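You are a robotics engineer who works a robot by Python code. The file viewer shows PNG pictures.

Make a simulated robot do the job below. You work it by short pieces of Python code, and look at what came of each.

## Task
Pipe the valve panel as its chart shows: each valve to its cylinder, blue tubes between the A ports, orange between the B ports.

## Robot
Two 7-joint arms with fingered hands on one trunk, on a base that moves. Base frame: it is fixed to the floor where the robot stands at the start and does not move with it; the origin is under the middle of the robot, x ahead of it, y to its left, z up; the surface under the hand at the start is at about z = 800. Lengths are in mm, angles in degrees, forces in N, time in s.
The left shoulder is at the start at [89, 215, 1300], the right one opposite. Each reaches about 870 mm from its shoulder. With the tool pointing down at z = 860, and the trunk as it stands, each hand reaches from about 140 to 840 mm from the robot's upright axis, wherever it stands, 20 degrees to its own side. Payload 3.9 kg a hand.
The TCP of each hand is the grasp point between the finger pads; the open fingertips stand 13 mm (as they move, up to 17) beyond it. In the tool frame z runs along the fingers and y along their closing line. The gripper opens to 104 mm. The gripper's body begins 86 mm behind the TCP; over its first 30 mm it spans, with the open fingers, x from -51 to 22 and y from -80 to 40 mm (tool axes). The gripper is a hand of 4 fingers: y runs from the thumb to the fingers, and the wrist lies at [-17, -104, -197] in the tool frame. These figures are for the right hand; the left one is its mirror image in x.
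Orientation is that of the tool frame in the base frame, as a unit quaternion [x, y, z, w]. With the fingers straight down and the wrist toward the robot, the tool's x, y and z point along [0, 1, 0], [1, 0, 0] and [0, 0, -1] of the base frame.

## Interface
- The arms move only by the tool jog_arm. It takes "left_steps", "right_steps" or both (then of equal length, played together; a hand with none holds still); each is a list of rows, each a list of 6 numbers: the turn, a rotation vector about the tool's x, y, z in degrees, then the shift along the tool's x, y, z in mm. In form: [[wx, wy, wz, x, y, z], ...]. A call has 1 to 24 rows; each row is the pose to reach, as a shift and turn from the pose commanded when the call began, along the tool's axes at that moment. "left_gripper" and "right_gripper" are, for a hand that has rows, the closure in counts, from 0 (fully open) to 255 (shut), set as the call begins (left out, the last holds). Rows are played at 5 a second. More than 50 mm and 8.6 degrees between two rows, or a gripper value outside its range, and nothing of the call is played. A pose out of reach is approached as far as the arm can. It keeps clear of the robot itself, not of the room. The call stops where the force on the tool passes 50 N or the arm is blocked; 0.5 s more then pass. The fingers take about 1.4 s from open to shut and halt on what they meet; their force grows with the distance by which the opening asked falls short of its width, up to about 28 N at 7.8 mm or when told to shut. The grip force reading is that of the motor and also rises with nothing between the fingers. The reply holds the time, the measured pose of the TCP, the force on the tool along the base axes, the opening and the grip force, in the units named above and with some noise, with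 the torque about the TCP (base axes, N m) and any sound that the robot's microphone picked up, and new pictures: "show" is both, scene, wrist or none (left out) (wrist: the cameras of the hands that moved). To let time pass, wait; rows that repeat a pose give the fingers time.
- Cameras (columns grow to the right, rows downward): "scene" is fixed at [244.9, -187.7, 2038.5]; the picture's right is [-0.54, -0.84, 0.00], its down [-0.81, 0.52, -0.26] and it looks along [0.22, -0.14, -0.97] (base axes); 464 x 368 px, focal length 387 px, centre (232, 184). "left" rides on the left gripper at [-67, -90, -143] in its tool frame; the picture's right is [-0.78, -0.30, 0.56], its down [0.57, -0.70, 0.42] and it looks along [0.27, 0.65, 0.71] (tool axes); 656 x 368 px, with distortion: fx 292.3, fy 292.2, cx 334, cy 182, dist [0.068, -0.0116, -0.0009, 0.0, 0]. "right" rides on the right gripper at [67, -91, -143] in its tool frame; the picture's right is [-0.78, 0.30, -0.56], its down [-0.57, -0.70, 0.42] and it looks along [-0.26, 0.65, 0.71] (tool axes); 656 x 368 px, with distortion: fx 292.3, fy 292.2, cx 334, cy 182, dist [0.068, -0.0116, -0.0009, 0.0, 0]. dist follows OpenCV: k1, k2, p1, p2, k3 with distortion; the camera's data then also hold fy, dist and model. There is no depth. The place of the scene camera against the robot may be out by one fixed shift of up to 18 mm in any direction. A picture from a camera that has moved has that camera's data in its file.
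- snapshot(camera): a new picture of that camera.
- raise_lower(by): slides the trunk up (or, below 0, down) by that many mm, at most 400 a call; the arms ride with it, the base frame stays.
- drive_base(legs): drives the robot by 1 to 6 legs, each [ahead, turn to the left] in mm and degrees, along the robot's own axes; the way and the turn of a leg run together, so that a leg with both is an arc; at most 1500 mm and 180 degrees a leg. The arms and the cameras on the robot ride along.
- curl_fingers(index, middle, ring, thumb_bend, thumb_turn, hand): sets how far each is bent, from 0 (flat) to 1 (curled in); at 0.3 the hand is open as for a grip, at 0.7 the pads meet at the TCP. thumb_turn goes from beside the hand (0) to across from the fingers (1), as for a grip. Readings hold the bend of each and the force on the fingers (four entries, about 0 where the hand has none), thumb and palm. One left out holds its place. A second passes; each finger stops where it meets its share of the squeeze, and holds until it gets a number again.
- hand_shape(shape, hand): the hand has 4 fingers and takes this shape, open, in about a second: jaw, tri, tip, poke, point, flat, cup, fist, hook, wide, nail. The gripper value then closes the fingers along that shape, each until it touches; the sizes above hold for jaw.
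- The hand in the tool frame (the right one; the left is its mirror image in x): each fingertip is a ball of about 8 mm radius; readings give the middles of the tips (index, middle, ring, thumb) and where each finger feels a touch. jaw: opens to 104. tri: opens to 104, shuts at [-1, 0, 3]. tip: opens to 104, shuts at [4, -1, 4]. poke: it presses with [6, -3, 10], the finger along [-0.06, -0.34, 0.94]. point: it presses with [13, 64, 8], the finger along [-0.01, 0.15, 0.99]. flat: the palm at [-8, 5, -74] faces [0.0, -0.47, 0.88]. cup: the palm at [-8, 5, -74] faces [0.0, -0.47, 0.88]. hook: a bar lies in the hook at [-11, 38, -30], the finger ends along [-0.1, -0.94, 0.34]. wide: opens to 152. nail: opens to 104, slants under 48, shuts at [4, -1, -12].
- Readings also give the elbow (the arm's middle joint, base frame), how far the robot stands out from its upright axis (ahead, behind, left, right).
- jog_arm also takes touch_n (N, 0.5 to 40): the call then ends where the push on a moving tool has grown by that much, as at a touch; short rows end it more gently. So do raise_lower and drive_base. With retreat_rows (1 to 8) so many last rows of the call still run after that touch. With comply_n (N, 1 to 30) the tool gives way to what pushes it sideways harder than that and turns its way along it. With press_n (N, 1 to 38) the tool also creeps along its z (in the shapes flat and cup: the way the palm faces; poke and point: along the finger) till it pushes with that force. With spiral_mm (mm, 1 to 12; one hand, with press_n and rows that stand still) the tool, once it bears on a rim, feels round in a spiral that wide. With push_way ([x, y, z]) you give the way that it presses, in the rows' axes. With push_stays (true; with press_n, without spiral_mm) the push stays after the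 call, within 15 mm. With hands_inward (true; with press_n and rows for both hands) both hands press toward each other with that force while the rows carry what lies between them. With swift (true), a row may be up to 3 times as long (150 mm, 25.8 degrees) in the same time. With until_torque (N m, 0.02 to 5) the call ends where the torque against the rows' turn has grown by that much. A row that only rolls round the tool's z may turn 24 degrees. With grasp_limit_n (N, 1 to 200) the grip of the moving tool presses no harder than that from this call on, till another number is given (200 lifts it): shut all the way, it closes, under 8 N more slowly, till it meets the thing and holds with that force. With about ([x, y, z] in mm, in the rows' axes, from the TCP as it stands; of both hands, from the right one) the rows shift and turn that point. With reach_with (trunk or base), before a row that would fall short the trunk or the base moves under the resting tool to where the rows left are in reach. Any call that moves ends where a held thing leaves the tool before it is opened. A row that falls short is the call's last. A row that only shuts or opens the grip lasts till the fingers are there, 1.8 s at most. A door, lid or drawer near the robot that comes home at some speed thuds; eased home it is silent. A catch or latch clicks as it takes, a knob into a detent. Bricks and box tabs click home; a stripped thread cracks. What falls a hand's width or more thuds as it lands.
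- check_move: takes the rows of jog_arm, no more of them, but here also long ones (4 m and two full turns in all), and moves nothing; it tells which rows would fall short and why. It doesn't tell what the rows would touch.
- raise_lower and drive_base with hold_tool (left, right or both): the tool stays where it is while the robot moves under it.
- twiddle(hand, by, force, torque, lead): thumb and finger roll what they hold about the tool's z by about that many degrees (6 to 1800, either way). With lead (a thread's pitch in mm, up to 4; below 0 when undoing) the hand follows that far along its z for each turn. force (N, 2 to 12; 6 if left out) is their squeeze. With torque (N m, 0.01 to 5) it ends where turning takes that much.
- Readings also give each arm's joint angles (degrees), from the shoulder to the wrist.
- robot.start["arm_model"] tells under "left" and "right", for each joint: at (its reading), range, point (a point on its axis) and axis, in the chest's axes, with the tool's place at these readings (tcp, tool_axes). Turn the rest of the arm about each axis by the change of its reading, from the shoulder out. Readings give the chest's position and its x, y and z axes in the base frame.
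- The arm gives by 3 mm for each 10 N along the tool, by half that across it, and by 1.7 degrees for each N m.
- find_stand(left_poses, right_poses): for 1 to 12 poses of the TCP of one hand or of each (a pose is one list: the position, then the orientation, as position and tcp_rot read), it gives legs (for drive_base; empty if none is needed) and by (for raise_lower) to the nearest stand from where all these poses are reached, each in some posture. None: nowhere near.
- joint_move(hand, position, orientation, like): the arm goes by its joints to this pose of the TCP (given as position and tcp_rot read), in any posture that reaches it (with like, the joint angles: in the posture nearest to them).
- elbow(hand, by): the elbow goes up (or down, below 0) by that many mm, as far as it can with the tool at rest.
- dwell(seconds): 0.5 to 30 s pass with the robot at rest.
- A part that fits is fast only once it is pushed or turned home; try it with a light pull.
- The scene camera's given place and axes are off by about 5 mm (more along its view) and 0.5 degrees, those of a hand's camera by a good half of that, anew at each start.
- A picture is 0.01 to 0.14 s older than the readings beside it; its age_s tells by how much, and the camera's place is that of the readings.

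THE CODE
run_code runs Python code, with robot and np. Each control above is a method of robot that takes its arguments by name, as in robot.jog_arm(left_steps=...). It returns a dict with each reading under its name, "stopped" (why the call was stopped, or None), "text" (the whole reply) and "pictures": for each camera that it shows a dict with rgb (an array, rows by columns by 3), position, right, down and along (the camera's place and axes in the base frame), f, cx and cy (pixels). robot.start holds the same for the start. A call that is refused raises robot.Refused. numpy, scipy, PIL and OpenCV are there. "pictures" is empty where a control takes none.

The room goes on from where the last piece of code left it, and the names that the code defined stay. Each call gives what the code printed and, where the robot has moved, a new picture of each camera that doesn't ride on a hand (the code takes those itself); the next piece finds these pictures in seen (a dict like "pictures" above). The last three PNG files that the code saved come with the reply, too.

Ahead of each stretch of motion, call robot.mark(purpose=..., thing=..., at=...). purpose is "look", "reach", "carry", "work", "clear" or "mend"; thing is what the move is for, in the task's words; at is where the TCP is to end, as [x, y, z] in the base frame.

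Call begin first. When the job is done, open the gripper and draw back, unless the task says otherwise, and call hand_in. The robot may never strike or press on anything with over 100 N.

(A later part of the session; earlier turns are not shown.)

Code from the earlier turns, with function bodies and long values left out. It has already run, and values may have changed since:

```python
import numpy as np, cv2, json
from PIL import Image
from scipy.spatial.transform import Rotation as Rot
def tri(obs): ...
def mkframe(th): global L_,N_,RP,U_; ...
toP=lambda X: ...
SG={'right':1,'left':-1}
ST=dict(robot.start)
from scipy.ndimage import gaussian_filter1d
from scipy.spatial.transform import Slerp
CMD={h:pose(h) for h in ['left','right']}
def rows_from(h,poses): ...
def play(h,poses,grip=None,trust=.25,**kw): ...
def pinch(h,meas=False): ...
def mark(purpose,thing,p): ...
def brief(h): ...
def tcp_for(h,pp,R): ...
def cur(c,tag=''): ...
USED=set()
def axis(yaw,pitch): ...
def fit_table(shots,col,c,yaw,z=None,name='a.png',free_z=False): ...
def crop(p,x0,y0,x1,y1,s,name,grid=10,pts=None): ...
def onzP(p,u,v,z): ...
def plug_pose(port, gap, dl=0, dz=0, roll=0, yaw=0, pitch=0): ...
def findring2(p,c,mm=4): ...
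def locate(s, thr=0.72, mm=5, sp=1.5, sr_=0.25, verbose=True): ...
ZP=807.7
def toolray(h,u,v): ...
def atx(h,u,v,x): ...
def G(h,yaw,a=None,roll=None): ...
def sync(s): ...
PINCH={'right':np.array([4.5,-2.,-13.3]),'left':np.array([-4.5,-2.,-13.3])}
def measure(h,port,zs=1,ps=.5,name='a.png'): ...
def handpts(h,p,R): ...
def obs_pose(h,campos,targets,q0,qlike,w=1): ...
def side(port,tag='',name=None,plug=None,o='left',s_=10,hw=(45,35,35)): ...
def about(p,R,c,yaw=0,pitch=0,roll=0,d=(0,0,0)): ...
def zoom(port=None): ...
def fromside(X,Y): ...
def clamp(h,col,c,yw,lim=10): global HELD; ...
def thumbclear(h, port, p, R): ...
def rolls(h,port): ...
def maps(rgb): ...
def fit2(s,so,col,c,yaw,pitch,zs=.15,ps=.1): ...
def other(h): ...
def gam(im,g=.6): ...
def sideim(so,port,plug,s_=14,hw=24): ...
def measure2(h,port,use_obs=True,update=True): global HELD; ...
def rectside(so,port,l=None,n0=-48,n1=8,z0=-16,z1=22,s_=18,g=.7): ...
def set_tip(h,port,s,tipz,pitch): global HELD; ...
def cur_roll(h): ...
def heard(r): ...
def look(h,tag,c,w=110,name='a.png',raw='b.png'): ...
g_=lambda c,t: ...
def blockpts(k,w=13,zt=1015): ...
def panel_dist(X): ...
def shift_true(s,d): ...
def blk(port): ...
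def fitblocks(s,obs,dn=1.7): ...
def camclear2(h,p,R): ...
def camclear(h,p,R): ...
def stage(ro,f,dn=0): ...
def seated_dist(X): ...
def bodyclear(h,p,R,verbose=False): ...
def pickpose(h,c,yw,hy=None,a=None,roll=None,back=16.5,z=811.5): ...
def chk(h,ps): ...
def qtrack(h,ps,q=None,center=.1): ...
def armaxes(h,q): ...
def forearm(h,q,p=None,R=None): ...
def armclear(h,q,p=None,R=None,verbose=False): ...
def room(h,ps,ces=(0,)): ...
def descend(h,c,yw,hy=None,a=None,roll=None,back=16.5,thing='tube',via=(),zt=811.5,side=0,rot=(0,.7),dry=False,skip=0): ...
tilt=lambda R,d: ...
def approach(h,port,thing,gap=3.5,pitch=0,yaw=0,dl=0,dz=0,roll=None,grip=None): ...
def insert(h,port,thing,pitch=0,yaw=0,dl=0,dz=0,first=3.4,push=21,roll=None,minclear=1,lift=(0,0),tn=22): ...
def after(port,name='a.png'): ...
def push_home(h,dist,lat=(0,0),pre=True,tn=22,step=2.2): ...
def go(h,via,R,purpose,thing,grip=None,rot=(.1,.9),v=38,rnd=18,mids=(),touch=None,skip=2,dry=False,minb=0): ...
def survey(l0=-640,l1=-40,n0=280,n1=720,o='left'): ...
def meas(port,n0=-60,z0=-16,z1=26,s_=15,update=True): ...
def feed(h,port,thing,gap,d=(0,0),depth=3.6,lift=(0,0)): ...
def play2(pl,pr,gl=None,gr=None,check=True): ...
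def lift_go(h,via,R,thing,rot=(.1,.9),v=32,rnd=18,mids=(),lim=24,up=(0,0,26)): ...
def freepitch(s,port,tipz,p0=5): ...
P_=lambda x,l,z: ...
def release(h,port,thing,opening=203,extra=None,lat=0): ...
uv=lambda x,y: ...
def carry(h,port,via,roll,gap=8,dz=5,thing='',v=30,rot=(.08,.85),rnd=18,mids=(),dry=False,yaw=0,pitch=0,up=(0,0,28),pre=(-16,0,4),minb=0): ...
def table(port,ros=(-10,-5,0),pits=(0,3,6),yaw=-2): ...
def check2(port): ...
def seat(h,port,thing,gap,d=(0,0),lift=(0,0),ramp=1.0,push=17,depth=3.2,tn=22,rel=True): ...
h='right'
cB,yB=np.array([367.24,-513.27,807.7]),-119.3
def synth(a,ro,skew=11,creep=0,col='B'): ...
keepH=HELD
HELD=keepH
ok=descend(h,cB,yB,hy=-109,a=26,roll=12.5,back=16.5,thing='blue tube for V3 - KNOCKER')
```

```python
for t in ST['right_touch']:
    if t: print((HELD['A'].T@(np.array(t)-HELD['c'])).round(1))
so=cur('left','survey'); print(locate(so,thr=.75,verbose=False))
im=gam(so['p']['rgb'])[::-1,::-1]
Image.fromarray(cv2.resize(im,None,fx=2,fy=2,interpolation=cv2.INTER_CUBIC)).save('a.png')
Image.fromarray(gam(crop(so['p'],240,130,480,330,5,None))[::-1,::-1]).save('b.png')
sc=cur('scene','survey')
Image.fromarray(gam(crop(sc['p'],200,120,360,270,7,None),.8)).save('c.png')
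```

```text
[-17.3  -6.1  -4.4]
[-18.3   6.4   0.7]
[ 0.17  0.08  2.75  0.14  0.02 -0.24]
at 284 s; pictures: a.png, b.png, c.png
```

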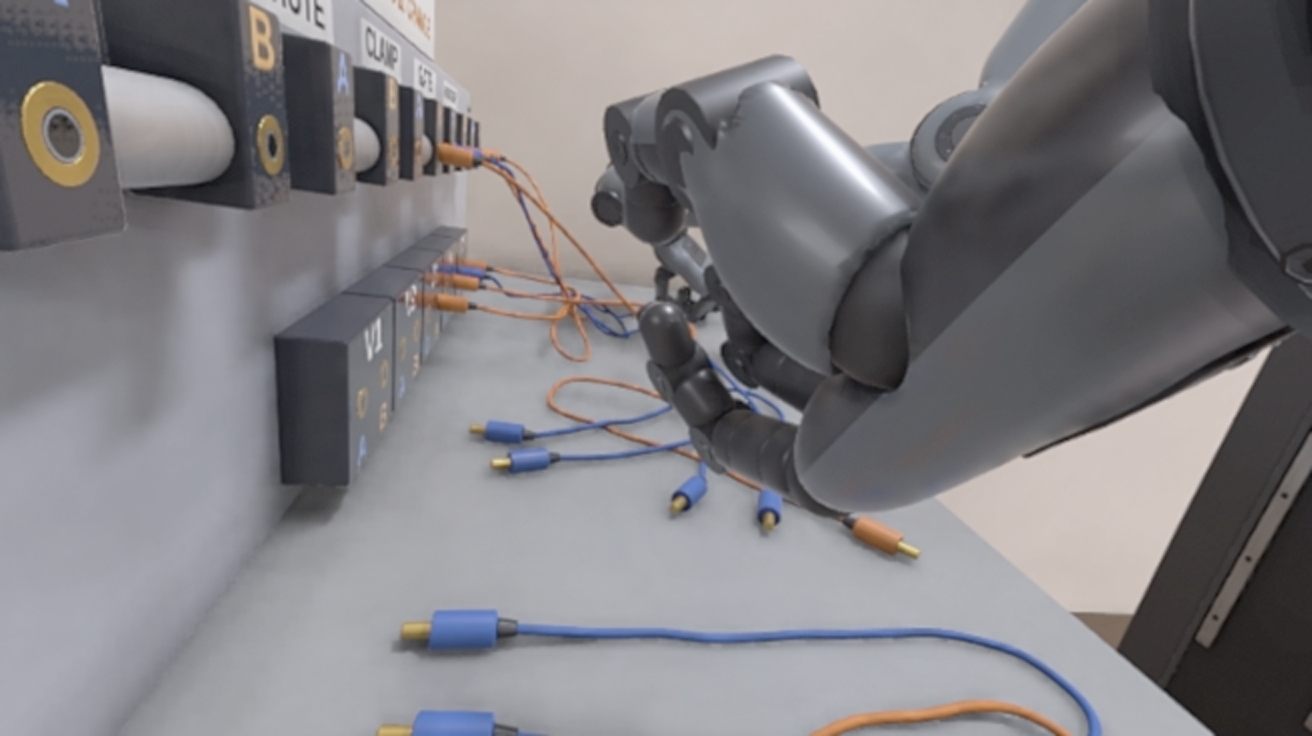

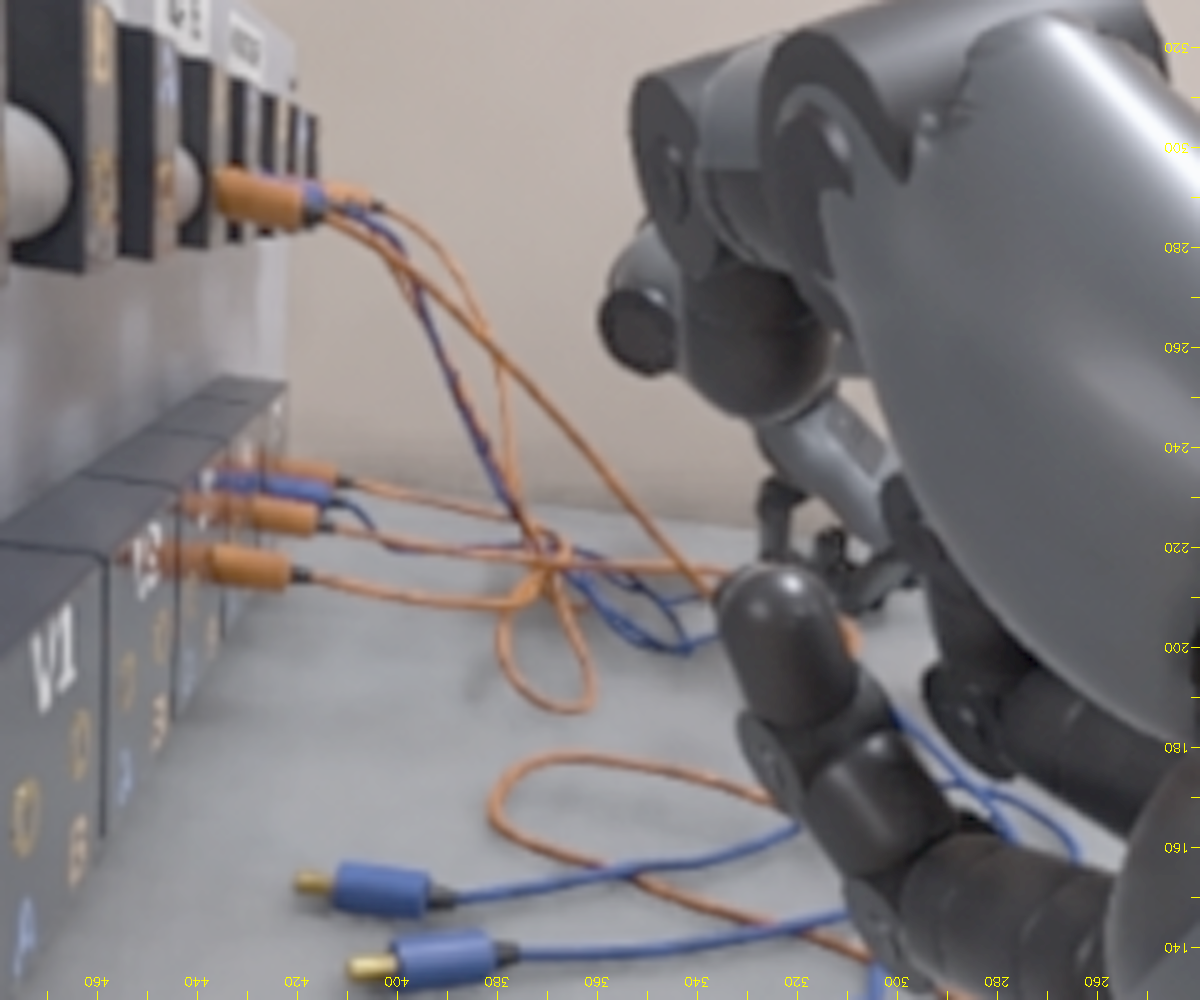

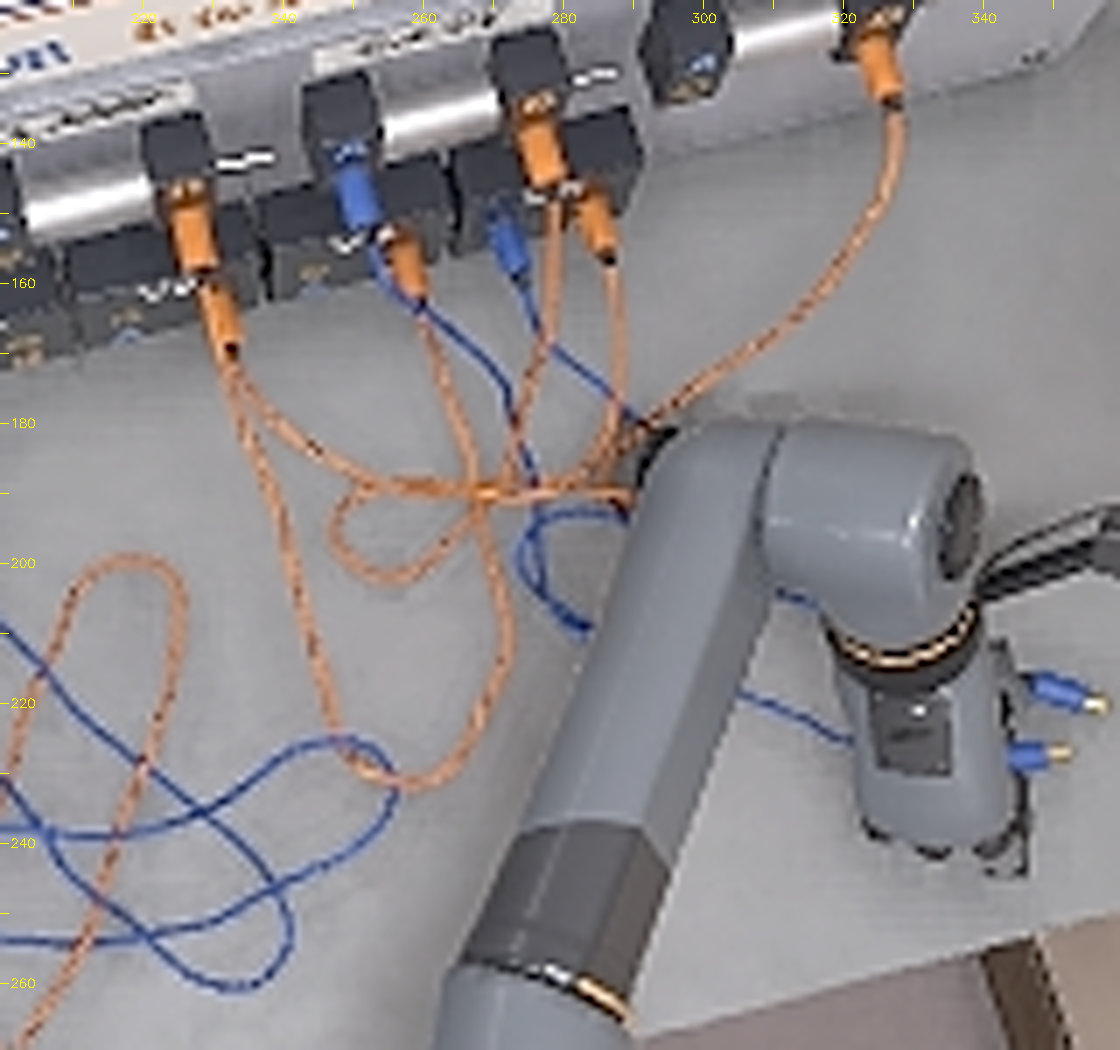

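```python
X=toP(tri([(sc['p'],258,231.5),(so['pk'],309,201)])[0]) if isinstance(tri([(sc['p'],258,231.5),(so['pk'],309,201)]),tuple) else toP(tri([(sc['p'],258,231.5),(so['pk'],309,201)])); print(X)
table('V3A',ros=(-8,-5,-2),pits=(0,4))
def RP(yaw,pitch=0,roll=0): return axis(yaw,pitch)@Rot.from_euler('x',roll,degrees=True).as_matrix()@HELD['A'].T
via=[[400,-470,872],[450,-360,905],[468,-215,918],[505,-135,900],[585,-142,870]]
for m in([RP(-60,8,0),RP(-15,12,0)],[RP(-55,10,5),RP(-10,14,3)]):
    carry(h,'V3A',via,-5,gap=10,dz=3,thing='',mids=m,rot=(.05,.97),yaw=-2,dry=True,pitch=2)
```

```text
[ 432.02 -222.29  847.96]
-8 0 right hand would fall short: row 1 j6 -81 plugs iDIP 4 | panel thIP 9 | bench rPIP 51 | cam-plugs 100 cam-panel 8 wrist [ 564.  -54. 1023.]
-8 4 right hand would fall short: row 1 j6 -77 plugs iDIP 3 | panel thIP 10 | bench rPIP 47 | cam-plugs 100 cam-panel 10 wrist [ 553.  -54. 1015.]
-5 0 right hand would fall short: row 1 j6 -81 plugs iDIP 3 | panel thIP 9 | bench rPIP 50 | cam-plugs 93 cam-panel 7 wrist [ 564.  -63. 1028.]
-5 4 right hand would fall short: row 1 j6 -77 plugs iDIP 2 | panel thIP 10 | bench rPIP 46 | cam-plugs 93 cam-panel 10 wrist [ 552.  -63. 1020.]
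-2 0 right hand would fall short: row 1 j6 -80 plugs iDIP 2 | panel thIP 9 | bench rPIP 49 | cam-plugs 87 cam-panel 5 wrist [ 563.  -72. 1033.]
-2 4 right hand would fall short: row 1 j6 -76 plugs iDIP 1 | panel thIP 10 | bench rPIP 44 | cam-plugs 87 cam-panel 10 wrist [ 551.  -72. 1025.]
Traceback (most recent call last):
  File "code98", line 7, in qtrack
    q,e=ikP(h,p_,R_,q,it=25,center=center); out.append(np.r_[q,e])
        ~~~^^^^^^^^^^^^^^^^^^^^^^^^^^^^^^^
  File "code15", line 7, in ikP
    c,A=chestT(); return ik(h,A.T@(p-c),A.T@R,q,**k)
        ~~~~~~^^
  File "code15", line 3, in chestT
    A=np.array(ST['chest axes']).T; return toP(ST['chest position']),RP.T@A
                                           ~~~^^^^^^^^^^^^^^^^^^^^^^
  File "code5", line 11, in <lambda>
    toP=lambda X: np.array(X,float)@RP
                  ~~~~~~~~~~~~~~~~~^~~
ValueError: matmul: Input operand 1 does not have enough dimensions (has 0, gufunc core with signature (n?,k),(k,m?)->(n?,m?) requires 1)
at 284 s; pictures: scene
```

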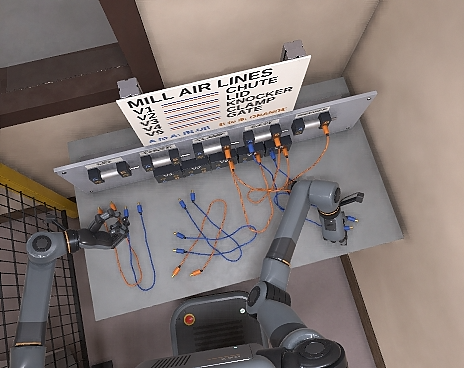

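```python
RPL=RP; print(N_,L_,U_,np.degrees(np.arctan2(N_[1],N_[0])))
RP=np.stack([N_,L_,U_],1)
print(pinch(h,True),pinch(h))
via=[[400,-470,872],[450,-360,905],[468,-215,918],[505,-135,900],[585,-142,870]]
for m in([RPL(-60,8,0),RPL(-15,12,0)],[RPL(-55,10,5),RPL(-10,14,3)]):
    carry(h,'V3A',via,-5,gap=10,dz=3,thing='',mids=m,rot=(.05,.97),yaw=-2,dry=True,pitch=2)
```

```text
[ 0.95 -0.31  0.  ] [0.31 0.95 0.  ] [0. 0. 1.] -18.0
[ 375.38 -497.7   811.41] [ 375.38 -497.7   811.41]
23 rows right hand would fall short: row 6, 7, 8, 9, 10, 11, 12, 13, 14, 15, 16, 17, 18, 19, 20 (row 6: the arm would meet the robot's body; short by 10.0 mm and 2.0 degrees; another posture of the arm reache cam 27 arm 61 body 11 j6 -108 j2 -22
NOT MOVED [61 61 61 61 61 61 61 61 61 61 61 61 61 61 61 61 61 61 61 61 61 61 61] [53 53 53 53 53 53 53 53 53 53 53 53 53 53 53 53 53 53 53 53 38 17 11]
23 rows right hand would fall short: row 6, 7, 8, 9, 10, 11, 12, 13, 14, 15, 16, 17, 18, 19, 20 (row 6: the arm would meet the robot's body; short by 10.0 mm and 2.0 degrees; another posture of the arm reache cam 27 arm 61 body 11 j6 -106 j2 -22
NOT MOVED [61 61 61 61 61 61 61 61 61 61 61 61 61 61 61 61 61 61 61 61 61 61 61] [53 53 53 53 53 53 53 53 53 53 53 53 53 53 53 53 53 53 53 53 37 17 11]
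at 284 s; pictures: scene
```

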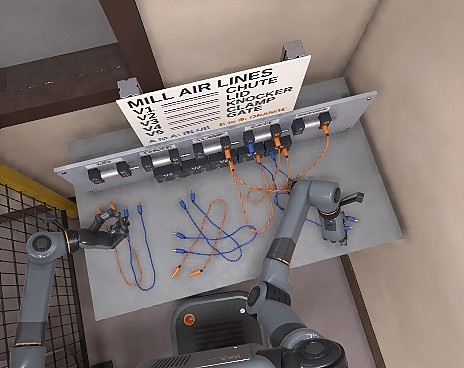

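```python
def keyed(h,keys,v=32,w=7.5,sm=2.0,lift=True):
    # keys: [(pinch point, R)] ; smooth path through them
    p0,R0=CMD[h]; Pn=PINCH[h]; K=[(p0+R0@Pn,R0)]+[(np.array(a,float),b) for a,b in keys]
    RR=Rot.from_matrix([k[1] for k in K]); W=np.array([k[0] for k in K]); T=W-RR.apply(Pn)
    c=np.r_[0,np.cumsum(np.maximum(np.linalg.norm(np.diff(T,axis=0),axis=1)/v,np.degrees((RR[:-1].inv()*RR[1:]).magnitude())/w)+1e-4)]
    n=400; u=np.linspace(0,c[-1],n); D=np.stack([np.interp(u,c,W[:,i]) for i in range(3)],1); q=Slerp(c,RR)(np.clip(u,0,c[-1])).as_quat()
    for i in range(1,n):
        if q[i]@q[i-1]<0: q[i]*=-1
    f=lambda D:gaussian_filter1d(np.vstack([2*D[0]-D[:0:-1],D,2*D[-1]-D[-2::-1]]),min(n/4,sm*.35/c[-1]*n),axis=0)[n-1:2*n-1]
    D=f(D); Rs=Rot.from_quat(f(q)); T=D-Rs.apply(Pn); M=Rs.as_matrix()
    N=int(np.ceil(c[-1]+2)); k=np.arange(N)+.5; sp=np.minimum(1,np.minimum(k,N-k)/2); idx=np.clip(np.round(np.cumsum(sp)/sp.sum()*(n-1)).astype(int),0,n-1)
    return [(T[i],M[i]) for i in idx]
def report(h,ps,skip=0):
    ck=chk(h,ps); Q=qtrack(h,ps,center=0); cl=min(camclear(h,*x) for x in ps); ac=[armclear(h,q[:7],*x) for q,x in zip(Q,ps)]; bc=[bodyclear(h,*x) for x in ps]
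    print(len(ps),'rows',ck[:190],'| cam %.0f arm %.0f body %.0f j6 %.0f j2 %.0f'%(cl,min(ac),min(bc[skip:]),Q[:,5].min(),Q[:,1].min()))
    return 'every row' in ck and cl>2 and min(ac)>=0 and min(bc[skip:])>=0
def endkey(port,gap,**k):
    p,R=plug_pose(port,gap,**k); return (p+R@PINCH[h],R)
g=pinch(h); R0=CMD[h][1]; E=endkey('V3A',10,dz=3,roll=-5,yaw=-2,pitch=2)
for nn,pt,ro in((0,8,0),(0,14,0),(0,8,-8),(20,8,0),(20,14,-8),(40,10,-5)):
    keys=[(g+[0,0,14],R0),([405+nn/2,-492,865],RPL(-62,4,ro/2)),([450+nn,-430,900],RPL(-25,pt,ro)),([470+nn,-215,918+nn*.7],RPL(-5,pt,ro)),([505+nn,-135,900],RPL(-2,pt,ro)),([585,-142,870],RPL(-2,4,-5)),E]
    print(nn,pt,ro,end=' '); report(h,keyed(h,keys))
```

```text
0 8 0 27 rows right hand would fall short: row 1, 2, 3, 4, 5, 6, 7, 8, 9, 10, 11, 12, 13, 14 (row 1: the arm would meet the robot's body; short by 17.0 mm and 5.0 degrees; another posture of the arm reach | cam 27 arm 61 body 11 j6 -100 j2 -22
0 14 0 27 rows right hand would fall short: row 1, 2, 3, 4, 5, 6, 7, 8, 9, 10, 11, 12, 13, 14 (row 1: the arm would meet the robot's body; short by 17.0 mm and 5.0 degrees; another posture of the arm reach | cam 27 arm 61 body 11 j6 -100 j2 -22
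0 8 -8 27 rows right hand would fall short: row 1, 2, 3, 4, 5, 6, 7, 8, 9, 10, 11, 12, 13, 14 (row 1: the arm would meet the robot's body; short by 17.0 mm and 5.0 degrees; another posture of the arm reach | cam 27 arm 61 body 11 j6 -100 j2 -22
20 8 0 26 rows right hand would fall short: row 1, 2, 3, 4, 5, 6, 7, 8, 9, 10, 11, 12, 13, 14 (row 1: the arm would meet the robot's body; short by 17.0 mm and 5.0 degrees; another posture of the arm reach | cam 27 arm 61 body 11 j6 -100 j2 -22
20 14 -8 26 rows right hand would fall short: row 1, 2, 3, 4, 5, 6, 7, 8, 9, 10, 11, 12, 13, 14 (row 1: the arm would meet the robot's body; short by 17.0 mm and 5.0 degrees; another posture of the arm reach | cam 27 arm 61 body 11 j6 -100 j2 -22
40 10 -5 26 rows right hand would fall short: row 1, 2, 3, 4, 5, 6, 7, 8, 9, 10, 11, 12, 13, 14 (row 1: the arm would meet the robot's body; short by 18.0 mm and 5.0 degrees; another posture of the arm reach | cam 27 arm 61 body 11 j6 -100 j2 -22
at 284 s; pictures: scene
```

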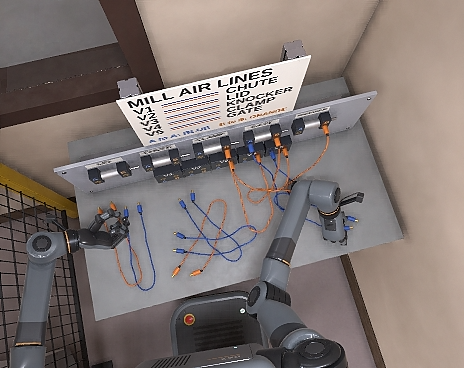

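```python
def chk2(h,ps):
    t=robot.check_move(**{h+'_steps':rows_from(h,ps[:24])})['text'].split('\n')[0]; return t
g=pinch(h); R0=CMD[h][1]
y0=np.degrees(np.arctan2(*(R0@HELD['A'])[1::-1,0])); print(y0)
for d in([0,0,30],[30,0,40],[30,-30,40],[60,-30,50],[60,-60,50],[90,-40,60],[90,0,60]):
    for yw in(-85,-65,-45):
        ps=keyed(h,[(g+[0,0,14],R0),(g+d,RPL(yw,4,0))]); Q=qtrack(h,ps,center=0); w=ps[-1][0]+ps[-1][1]@np.array([-17,-104,-197])
        print(d,yw,w.round(),Q[-1].round(),chk2(h,ps)[:130])
```

```text
-101.12181041851443
[0, 0, 30] -85 [ 445. -389. 1009.] [ 15. -18.  39.  86. -58. -94. 159.   0.] right hand would fall short: row 2, 3, 4, 5 (row 2: the arm would meet the robot's body; short by 11.0 mm and 3.0 degrees; another
[0, 0, 30] -65 [ 403. -372. 1009.] [  5. -21.  33.  95. -56. -83. 142.   0.] right hand would fall short: row 2, 3, 4, 5, 6, 7, 8 (row 2: the arm would meet the robot's body; short by 9.0 mm and 3.0 degrees;
[0, 0, 30] -45 [ 359. -370. 1009.] [ -4. -22.  28. 102. -50. -72. 124.   0.] right hand would fall short: row 2, 3, 4, 5, 6, 7, 8, 9, 10 (row 2: the arm would meet the robot's body; short by 9.0 mm and 4.0 d
[30, 0, 40] -85 [ 475. -389. 1019.] [ 19. -16.  39.  81. -58. -96. 160.   0.] every row is in reach
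[30, 0, 40] -65 [ 433. -372. 1019.] [ 10. -19.  33.  91. -57. -86. 143.   0.] right hand would fall short: row 2, 3, 4, 5, 6, 7, 8 (row 2: the arm would meet the robot's body; short by 10.0 mm and 3.0 degrees
[30, 0, 40] -45 [ 389. -370. 1019.] [  1. -20.  28.  99. -51. -75. 125.   0.] right hand would fall short: row 2, 3, 4, 5, 6, 7, 8, 9, 10 (row 2: the arm would meet the robot's body; short by 10.0 mm and 4.0 
[30, -30, 40] -85 [ 475. -419. 1019.] [ 21. -12.  41.  78. -56. -95. 159.   0.] every row is in reach
[30, -30, 40] -65 [ 433. -402. 1019.] [ 11. -15.  35.  88. -54. -85. 142.   0.] every row is in reach
[30, -30, 40] -45 [ 389. -400. 1019.] [  3. -16.  31.  97. -47. -75. 123.   0.] right hand would fall short: row 2, 3, 4, 5, 6, 7, 8, 9, 10 (row 2: the arm would meet the robot's body; short by 9.0 mm and 3.0 d
[60, -30, 50] -85 [ 505. -419. 1029.] [ 25.  -9.  41.  73. -56. -97. 161.   0.] every row is in reach
[60, -30, 50] -65 [ 463. -402. 1029.] [ 16. -13.  35.  84. -54. -87. 143.   0.] every row is in reach
[60, -30, 50] -45 [ 419. -400. 1029.] [  7. -14.  30.  93. -48. -77. 125.   0.] right hand would fall short: row 2 (row 2: the arm would meet the robot's body; short by 9.0 mm and 3.0 degrees; another posture o
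[60, -60, 50] -85 [ 505. -449. 1029.] [ 27.  -5.  42.  70. -54. -96. 160.   0.] every row is in reach
[60, -60, 50] -65 [ 463. -432. 1029.] [ 17.  -9.  37.  81. -52. -87. 142.   0.] every row is in reach
[60, -60, 50] -45 [ 419. -430. 1029.] [  9. -10.  33.  91. -45. -77. 123.   0.] every row is in reach
[90, -40, 60] -85 [ 535. -429. 1039.] [ 30.  -6.  41.  66. -55. -98. 163.   0.] every row is in reach
[90, -40, 60] -65 [ 493. -412. 1039.] [ 21.  -9.  35.  78. -54. -89. 144.   0.] every row is in reach
[90, -40, 60] -45 [ 449. -410. 1039.] [ 12. -11.  31.  88. -48. -79. 125.   0.] every row is in reach
[90, 0, 60] -85 [ 535. -389. 1039.] [ 29. -11.  40.  71. -58. -99. 164.   0.] every row is in reach
[90, 0, 60] -65 [ 493. -372. 1039.] [ 19. -15.  33.  82. -57. -90. 146.   0.] every row is in reach
[90, 0, 60] -45 [ 449. -370. 1039.] [ 10. -16.  28.  92. -52. -80. 128.   0.] every row is in reach
at 284 s; pictures: scene
```

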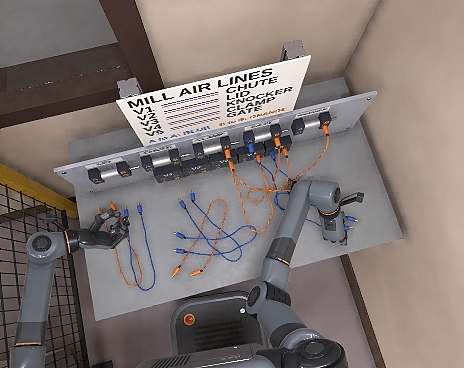

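```python
E=endkey('V3A',10,dz=3,roll=-5,yaw=-2,pitch=2)
for nn,pt,ro,y1 in((0,8,0,-45),(20,8,0,-45),(20,8,-8,-45),(20,14,-8,-45),(20,8,8,-45),(30,8,0,-60),(40,4,0,-60)):
    keys=[(g+[0,0,14],R0),([470,-505,878],RPL(y1,4,0)),([475+nn,-410,905],RPL(y1/2,pt,ro)),([470+nn,-215,918+nn*.7],RPL(-5,pt,ro)),([505+nn,-135,900],RPL(-2,pt,ro)),([585,-142,870],RPL(-2,4,-5)),E]
    print(nn,pt,ro,y1,end=' '); ps=keyed(h,keys,v=38); report(h,ps)
print(qtrack(h,ps,center=0).round().astype(int))
```

```text
0 8 0 -45 24 rows right hand would fall short: row 1, 2, 3, 4, 5, 6, 7, 8, 9, 10, 11, 12, 13 (row 1: the arm would meet the robot's body; short by 19.0 mm and 5.0 degrees; another posture of the arm reaches t | cam 27 arm 61 body 11 j6 -100 j2 -22
20 8 0 -45 24 rows right hand would fall short: row 1, 2, 3, 4, 5, 6, 7, 8, 9, 10, 11, 12, 13 (row 1: the arm would meet the robot's body; short by 18.0 mm and 5.0 degrees; another posture of the arm reaches t | cam 27 arm 61 body 11 j6 -100 j2 -22
20 8 -8 -45 24 rows right hand would fall short: row 1, 2, 3, 4, 5, 6, 7, 8, 9, 10, 11, 12, 13 (row 1: the arm would meet the robot's body; short by 18.0 mm and 5.0 degrees; another posture of the arm reaches t | cam 27 arm 61 body 11 j6 -100 j2 -22
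20 14 -8 -45 24 rows right hand would fall short: row 1, 2, 3, 4, 5, 6, 7, 8, 9, 10, 11, 12, 13 (row 1: the arm would meet the robot's body; short by 19.0 mm and 5.0 degrees; another posture of the arm reaches t | cam 27 arm 61 body 11 j6 -100 j2 -22
20 8 8 -45 24 rows right hand would fall short: row 1, 2, 3, 4, 5, 6, 7, 8, 9, 10, 11, 12, 13 (row 1: the arm would meet the robot's body; short by 19.0 mm and 5.0 degrees; another posture of the arm reaches t | cam 27 arm 61 body 11 j6 -100 j2 -22
30 8 0 -60 23 rows every row is in reach | cam 27 arm 61 body 11 j6 -100 j2 -22
40 4 0 -60 23 rows every row is in reach | cam 27 arm 61 body 11 j6 -100 j2 -22
[[  23  -13   46   74  -53 -100  171    1]
 [  22  -14   44   76  -54 -100  168    0]
 [  22  -14   42   78  -55  -98  163    0]
 [  21  -14   39   80  -56  -96  158    0]
 [  20  -14   36   81  -56  -94  152    0]
 [  19  -14   34   82  -56  -91  147    0]
 [  17  -15   31   84  -56  -89  142    0]
 [  15  -16   28   88  -56  -87  136    0]
 [  13  -18   25   91  -56  -84  131    0]
 [  10  -21   21   94  -56  -82  126    0]
 [   8  -22   17   97  -55  -81  121    0]
 [   3  -22   10  100  -54  -82  119    0]
 [  -1  -22    2  103  -54  -83  118    0]
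 [  -5  -22   -5  106  -54  -84  118    0]
 [  -8  -22  -12  108  -55  -85  117    0]
 [ -11  -22  -18  108  -56  -85  116    0]
 [ -12  -22  -22  106  -56  -85  118    0]
 [ -10  -22  -24  101  -57  -85  122    0]
 [  -7  -22  -25   95  -57  -84  126    0]
 [  -2  -22  -22   86  -57  -83  130    0]
 [   6  -21  -18   77  -57  -81  132    0]
 [  12  -20  -14   71  -55  -81  133    0]
 [  14  -20  -13   69  -54  -81  133    0]]
at 284 s; pictures: scene
```

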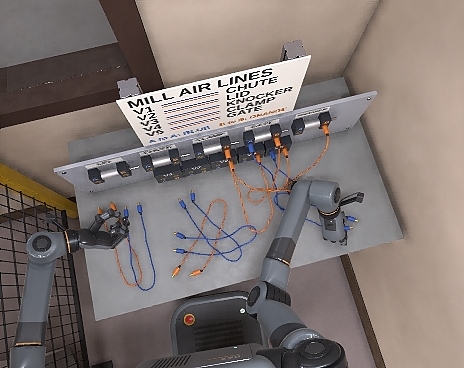

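```python
def run(h,ps,purpose,thing,skip=0,**kw):
    ok=report(h,ps,skip) if len(ps)!=24 else (report(h,ps[:23],skip))
    if not ok: print('NOT MOVED'); return None
    mark(purpose,thing,ps[-1][0]); r=play(h,ps,trust=0,**kw); brief(h); return r
keys=[(g+[0,0,14],R0),([470,-505,878],RPL(-60,4,0)),([500,-410,905],RPL(-30,8,0)),([495,-215,935],RPL(-5,8,0)),([530,-128,912],RPL(-2,8,-3)),([590,-140,872],RPL(-2,4,-5)),E]
ps=keyed(h,keys,v=39)
r=run(h,ps,'carry','blue tube to V3 A',grip=255,grasp_limit_n=24)
if r and not r['stopped']:
    s,so=meas('V3A')
```

```text
23 rows every row is in reach | cam 27 arm 61 body 11 j6 -100 j2 -22
right t 289.5 pinch [ 626.9 -158.8  863.7] cmd [ 627.1 -158.8  863.2] F [-1.   0.5  0.2] w 2.2 gf 11.1 ff [14.0, 0.0, 0.1, 0.1, 14.0, 0.0] q [ 20  -1 -36  73 -28 -92 145] el [ 221. -206. 1026.] chest z 1287.6
   tips [7.5, 8.3, -10.3] [-0.3, -13.7, -11.9] stopped: None {} {'right_touch': [[2.8, 4.0, -3.3], None, None, [2.5, -9.4, -5.2]]}
locate [-0.26 -0.6  -1.08 -0.11 -0.14 -0.03] {'CLAMPA': (0.94, [-0.1, -0.1]), 'V3A': (0.81, [0.2, 0.1]), 'V4A': (0.9, [-0.1, 0.0])}
obs [ 0.33 -0.65  2.71  0.2   0.02 -0.29] 9
slip [0.27 2.94 3.15] -0.5 1.5 | yaw -2.5 pitch 3.7 tip-port [-10.02   2.6    5.07]
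at 289 s; pictures: scene, a.png, b.png
```

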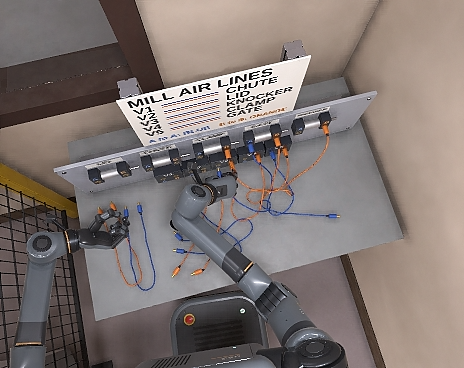

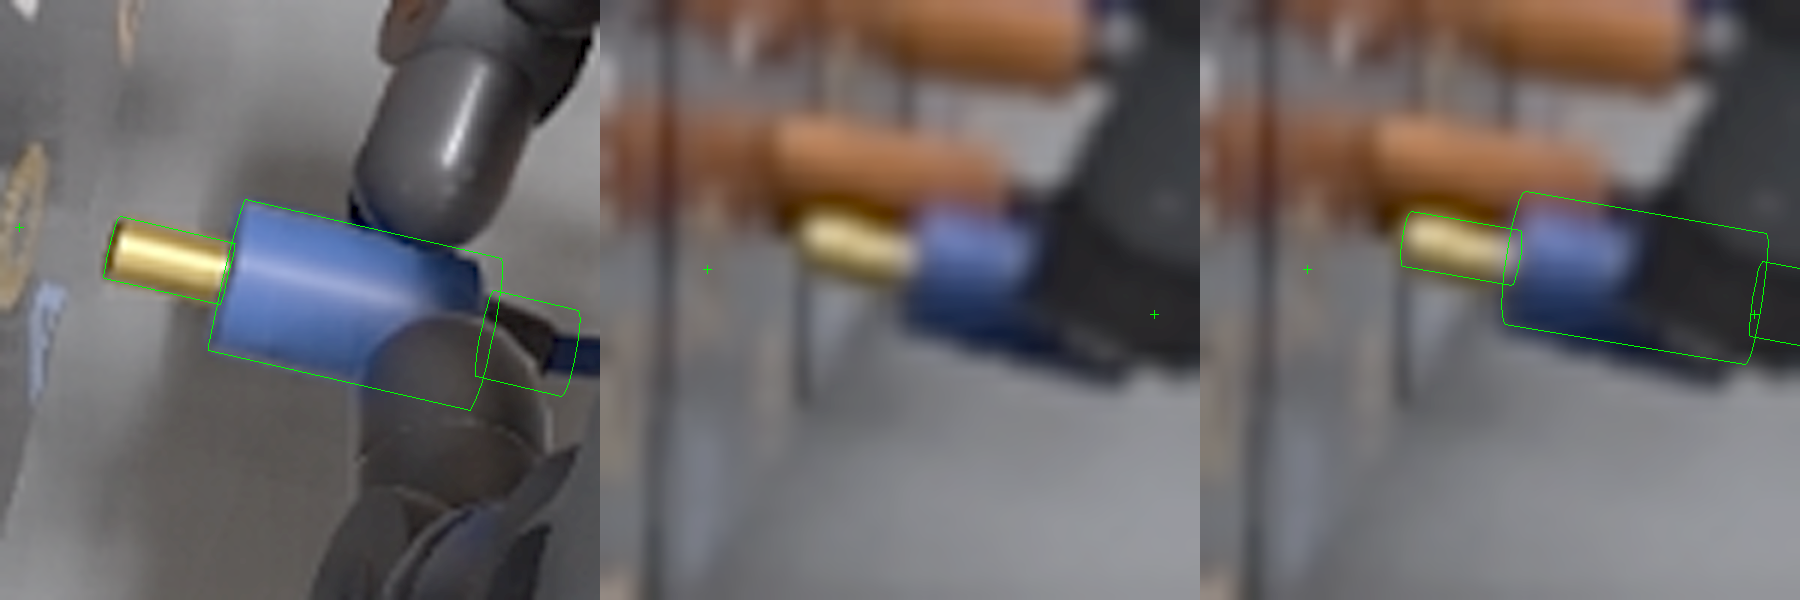

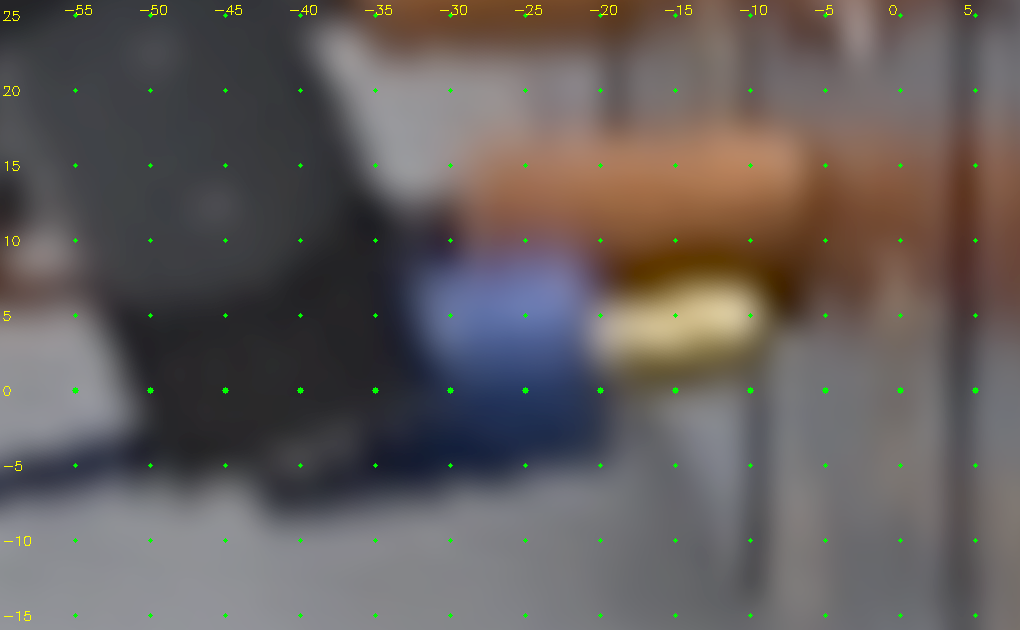

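```python
pi=freepitch(s,'V3A',4.2,8)
set_tip(h,'V3A',s,4.2,8.3)
table('V3A',ros=(-8,-5,-2,2),pits=(0,2,4))
```

```text
free pitch 1.8 yaw -2.4 tip [-10.03   2.28   3.99]
tip-port [-9.61  2.3   4.2 ] yaw -0.1 pitch 8.3 pinch in plug axes [-19.2  -3.2   4.3] d [ 0.91 -0.18  0.37]
-8 0 every row is in reach j6 -99 plugs iDIP 3 | panel thIP 8 | bench thD 57 | cam-plugs 98 cam-panel 3 wrist [ 585.  -53. 1032.]
-8 2 every row is in reach j6 -98 plugs iDIP 3 | panel thIP 8 | bench rPIP 55 | cam-plugs 97 cam-panel 5 wrist [ 579.  -53. 1029.]
-8 4 every row is in reach j6 -97 plugs iDIP 3 | panel thIP 9 | bench rPIP 53 | cam-plugs 97 cam-panel 5 wrist [ 573.  -53. 1026.]
-5 0 every row is in reach j6 -99 plugs iDIP 2 | panel thIP 8 | bench rPIP 56 | cam-plugs 91 cam-panel 3 wrist [ 585.  -62. 1037.]
-5 2 every row is in reach j6 -97 plugs iDIP 2 | panel thIP 8 | bench rPIP 54 | cam-plugs 91 cam-panel 4 wrist [ 579.  -62. 1034.]
-5 4 every row is in reach j6 -96 plugs iDIP 1 | panel thIP 9 | bench rPIP 51 | cam-plugs 91 cam-panel 4 wrist [ 572.  -62. 1031.]
-2 0 every row is in reach j6 -98 plugs iDIP 1 | panel thIP 8 | bench rPIP 55 | cam-plugs 85 cam-panel 3 wrist [ 584.  -72. 1042.]
-2 2 every row is in reach j6 -96 plugs iDIP 0 | panel thIP 8 | bench rPIP 52 | cam-plugs 85 cam-panel 3 wrist [ 578.  -72. 1039.]
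-2 4 every row is in reach j6 -95 plugs iDIP 0 | panel thIP 9 | bench rPIP 50 | cam-plugs 85 cam-panel 4 wrist [ 572.  -71. 1035.]
2 0 every row is in reach j6 -97 plugs iDIP -1 | panel thIP 8 | bench rPIP 53 | cam-plugs 77 cam-panel 2 wrist [ 584.  -85. 1047.]
2 2 every row is in reach j6 -95 plugs iDIP -1 | panel thIP 8 | bench rPIP 51 | cam-plugs 77 cam-panel 3 wrist [ 577.  -85. 1044.]
2 4 every row is in reach j6 -94 plugs iDIP -1 | panel thIP 9 | bench rPIP 48 | cam-plugs 77 cam-panel 3 wrist [ 571.  -84. 1041.]
at 289 s; pictures: scene
```

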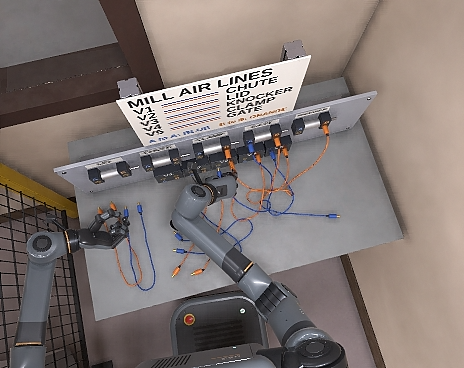

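```python
approach(h,'V3A','blue tube to V3 A',gap=4.5,pitch=1.5,yaw=-2,dl=-.2,dz=-.3,roll=-7)
s,so=check2('V3A')
```

```text
right t 290.3 pinch [ 632.8 -159.9  862.9] cmd [ 632.1 -160.6  861.2] F [-0.4  0.5 -0.8] w 2.2 gf 10.7 ff [11.4, 0.0, 0.1, 0.0, 11.4, 0.1] q [ 26  -2 -35  66 -23 -98 143] el [ 249. -201. 1039.] chest z 1289.1
   tips [7.5, 8.3, -10.3] [-0.3, -13.7, -11.9] stopped: None {} {'right_touch': [[2.4, 3.6, -3.7], None, None, [3.5, -10.4, -4.0]]}
locate [-0.26 -0.19 -0.27  0.02 -0.07  0.07] {'CLAMPA': (0.9, [-0.1, -0.0]), 'V4A': (0.78, [0.0, -0.0])}
obs [ 0.92 -0.48  2.28  0.25  0.03 -0.27] 7
slip [-0.13  0.09 -0.4 ] -1.1 -0.9 | yaw -3.1 pitch 0.6 tip-port [-4.91 -0.32 -1.23]
free pitch -3.9 yaw -4.1 tip [-5.14  0.12 -0.54]
at 290 s; pictures: scene, a.png, b.png
```

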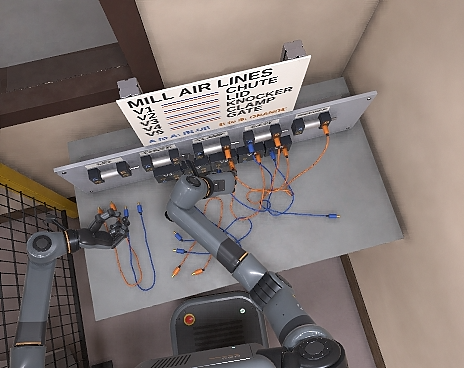

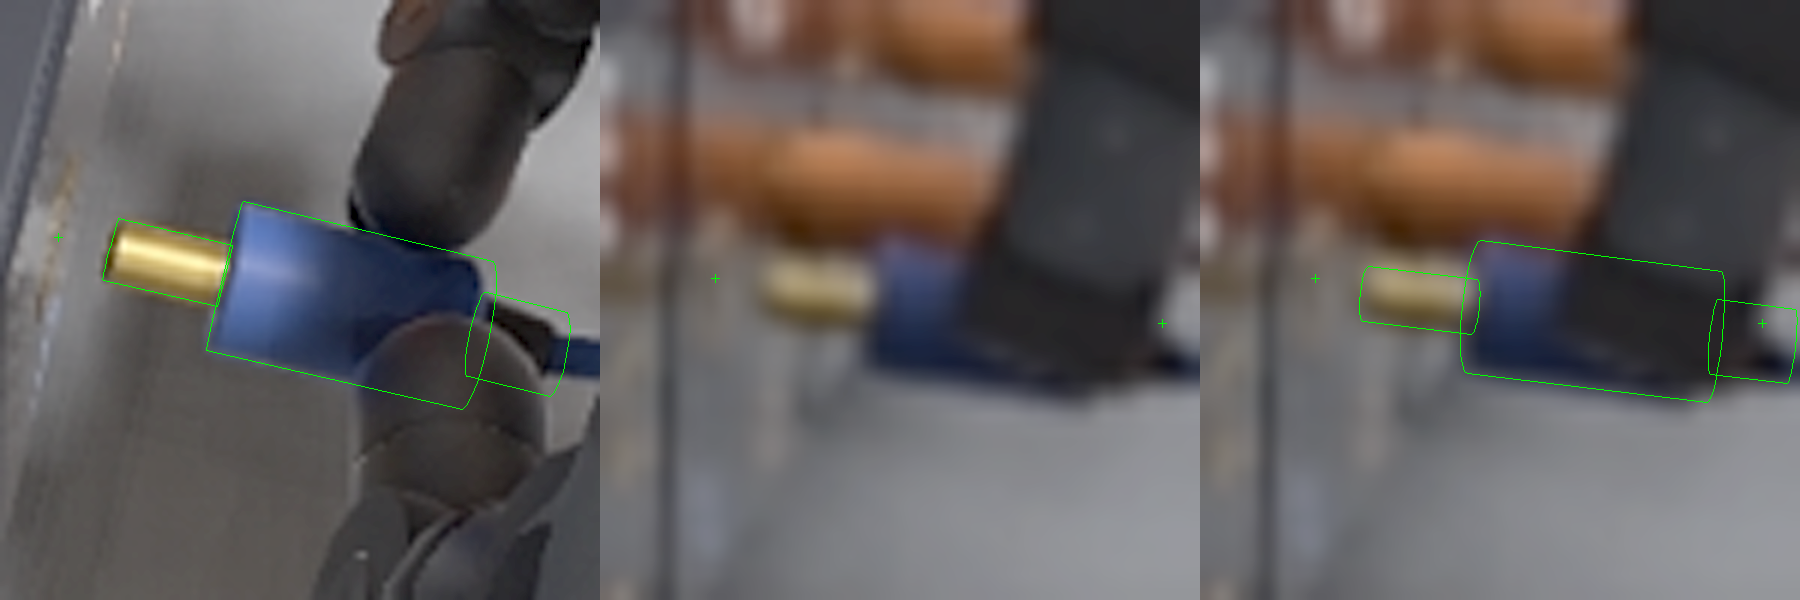

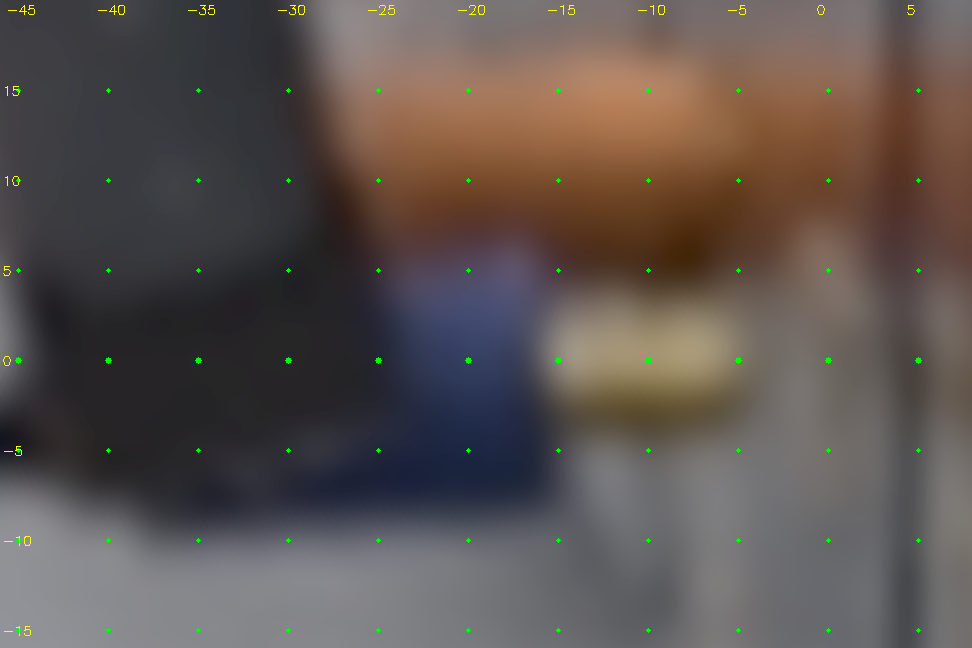

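```python
ok=seat(h,'V3A','blue tube into V3 A',4.9,d=(0,.3),lift=(0,1.9)); print(ok)
s,so=after('V3A')
```

```text
fed F [-2.2 -1.  -1.2] None
right t 293.9 pinch [ 652.9 -162.2  866.9] cmd [ 657.2 -159.6  863.4] F [-10.1  -1.6   0.5] w 0.2 gf 24.0 ff [23.1, 0.1, 0.0, 0.0, 21.5, 0.0] q [ 32  -1 -36  61 -17 -97 145] el [ 272. -202. 1057.] chest z 1288.7
   tips [7.5, 8.5, -8.5] [-4.8, -12.9, -12.5] stopped: None {'heard': 'snap'} {'right_touch': [[3.1, 3.5, -3.6], None, None, [-1.1, -7.4, -3.8]]}
HEARD snap moved [12.7 -1.5  5.4] torque [ -6. -13. -70.]
PULL [ 5.2 -2.4  0.9] pinch [ 652.3 -162.   866.9]
True
at 296 s; pictures: scene, a.png
```

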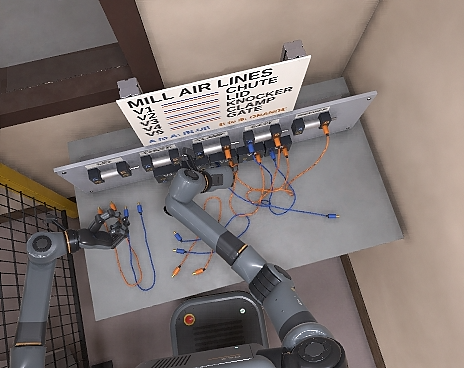

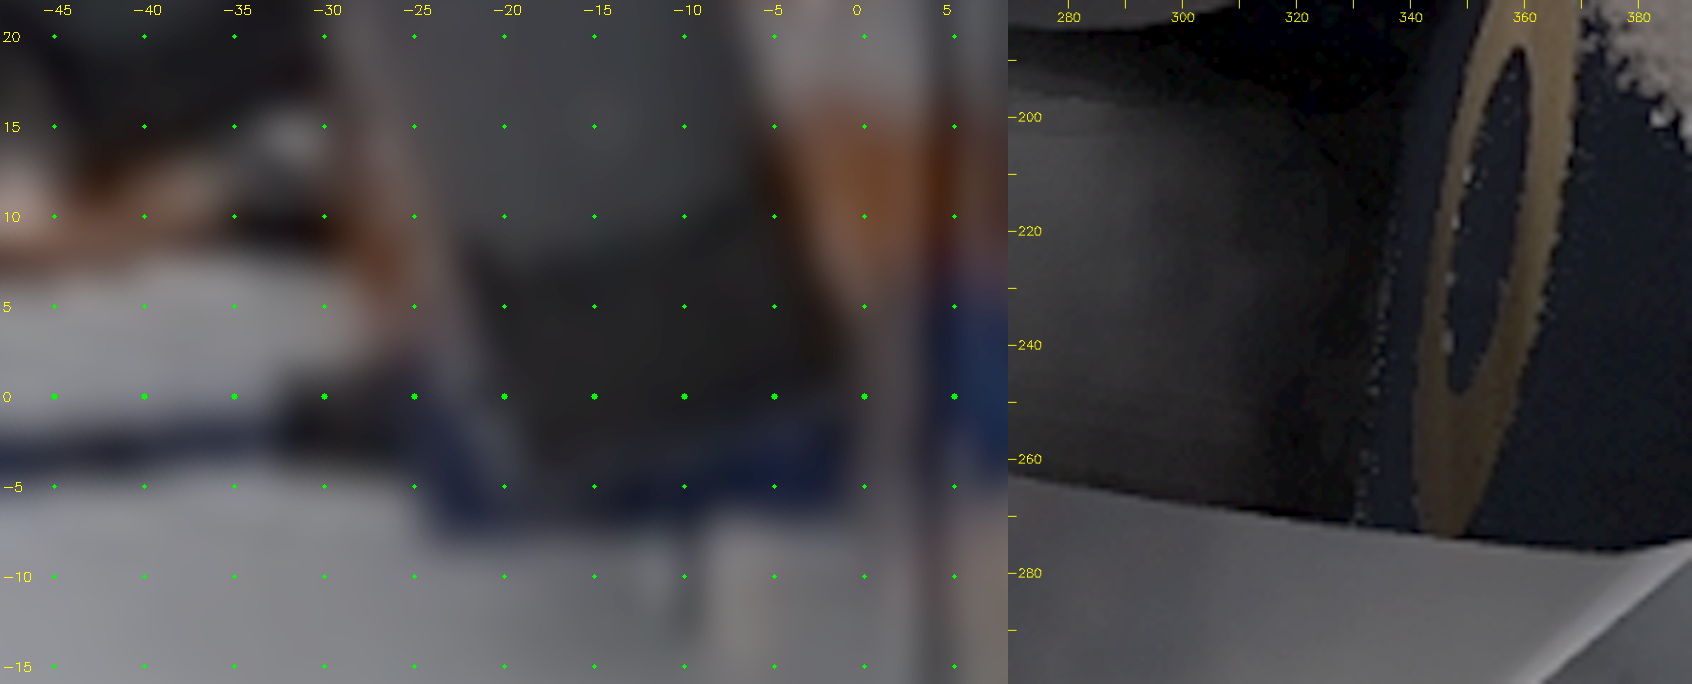

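```python
print(USED); brief(h)
sc,so=survey(l0=-600,l1=-60,n0=330,n1=720)
sc['pc']=sc.get('pk',sc['p'])
c0=onzP(sc['p'],335.5,215.8,ZP); print(c0, sc.keys())
print(fit_table([sc],'B',c0[:2],-108,name='c.png'))
```

```text
{'KNOCKERB', 'GATEA', 'CLAMPB', 'V5B', 'V3B', 'GATEB', 'V3A', 'V4B', 'V5A'}
right t 295.9 pinch [ 650.1 -158.9  865.6] cmd [ 650.5 -160.6  863.4] F [-0.6  2.2  1.6] w 22.6 gf 0.1 ff [2.0, 0.0, 0.0, 0.0, 0.0, 0.0] q [ 31  -1 -37  62 -18 -97 145] el [ 268. -203. 1051.] chest z 1289.6
   tips [9.1, 17.9, -11.7] [-0.1, -19.0, -13.2] stopped: None {} {'right_touch': [[9.2, 38.4, -8.8], None, None, None]}
[ 422.7 -481.5  807.7] dict_keys(['cam', 'p', 'tag', 'pos', 'quat', 'pc'])
(array([ 424.5, -479.7,  807.7]), np.float64(-102.15406276522825))
at 296 s; pictures: a.png, b.png, c.png
```

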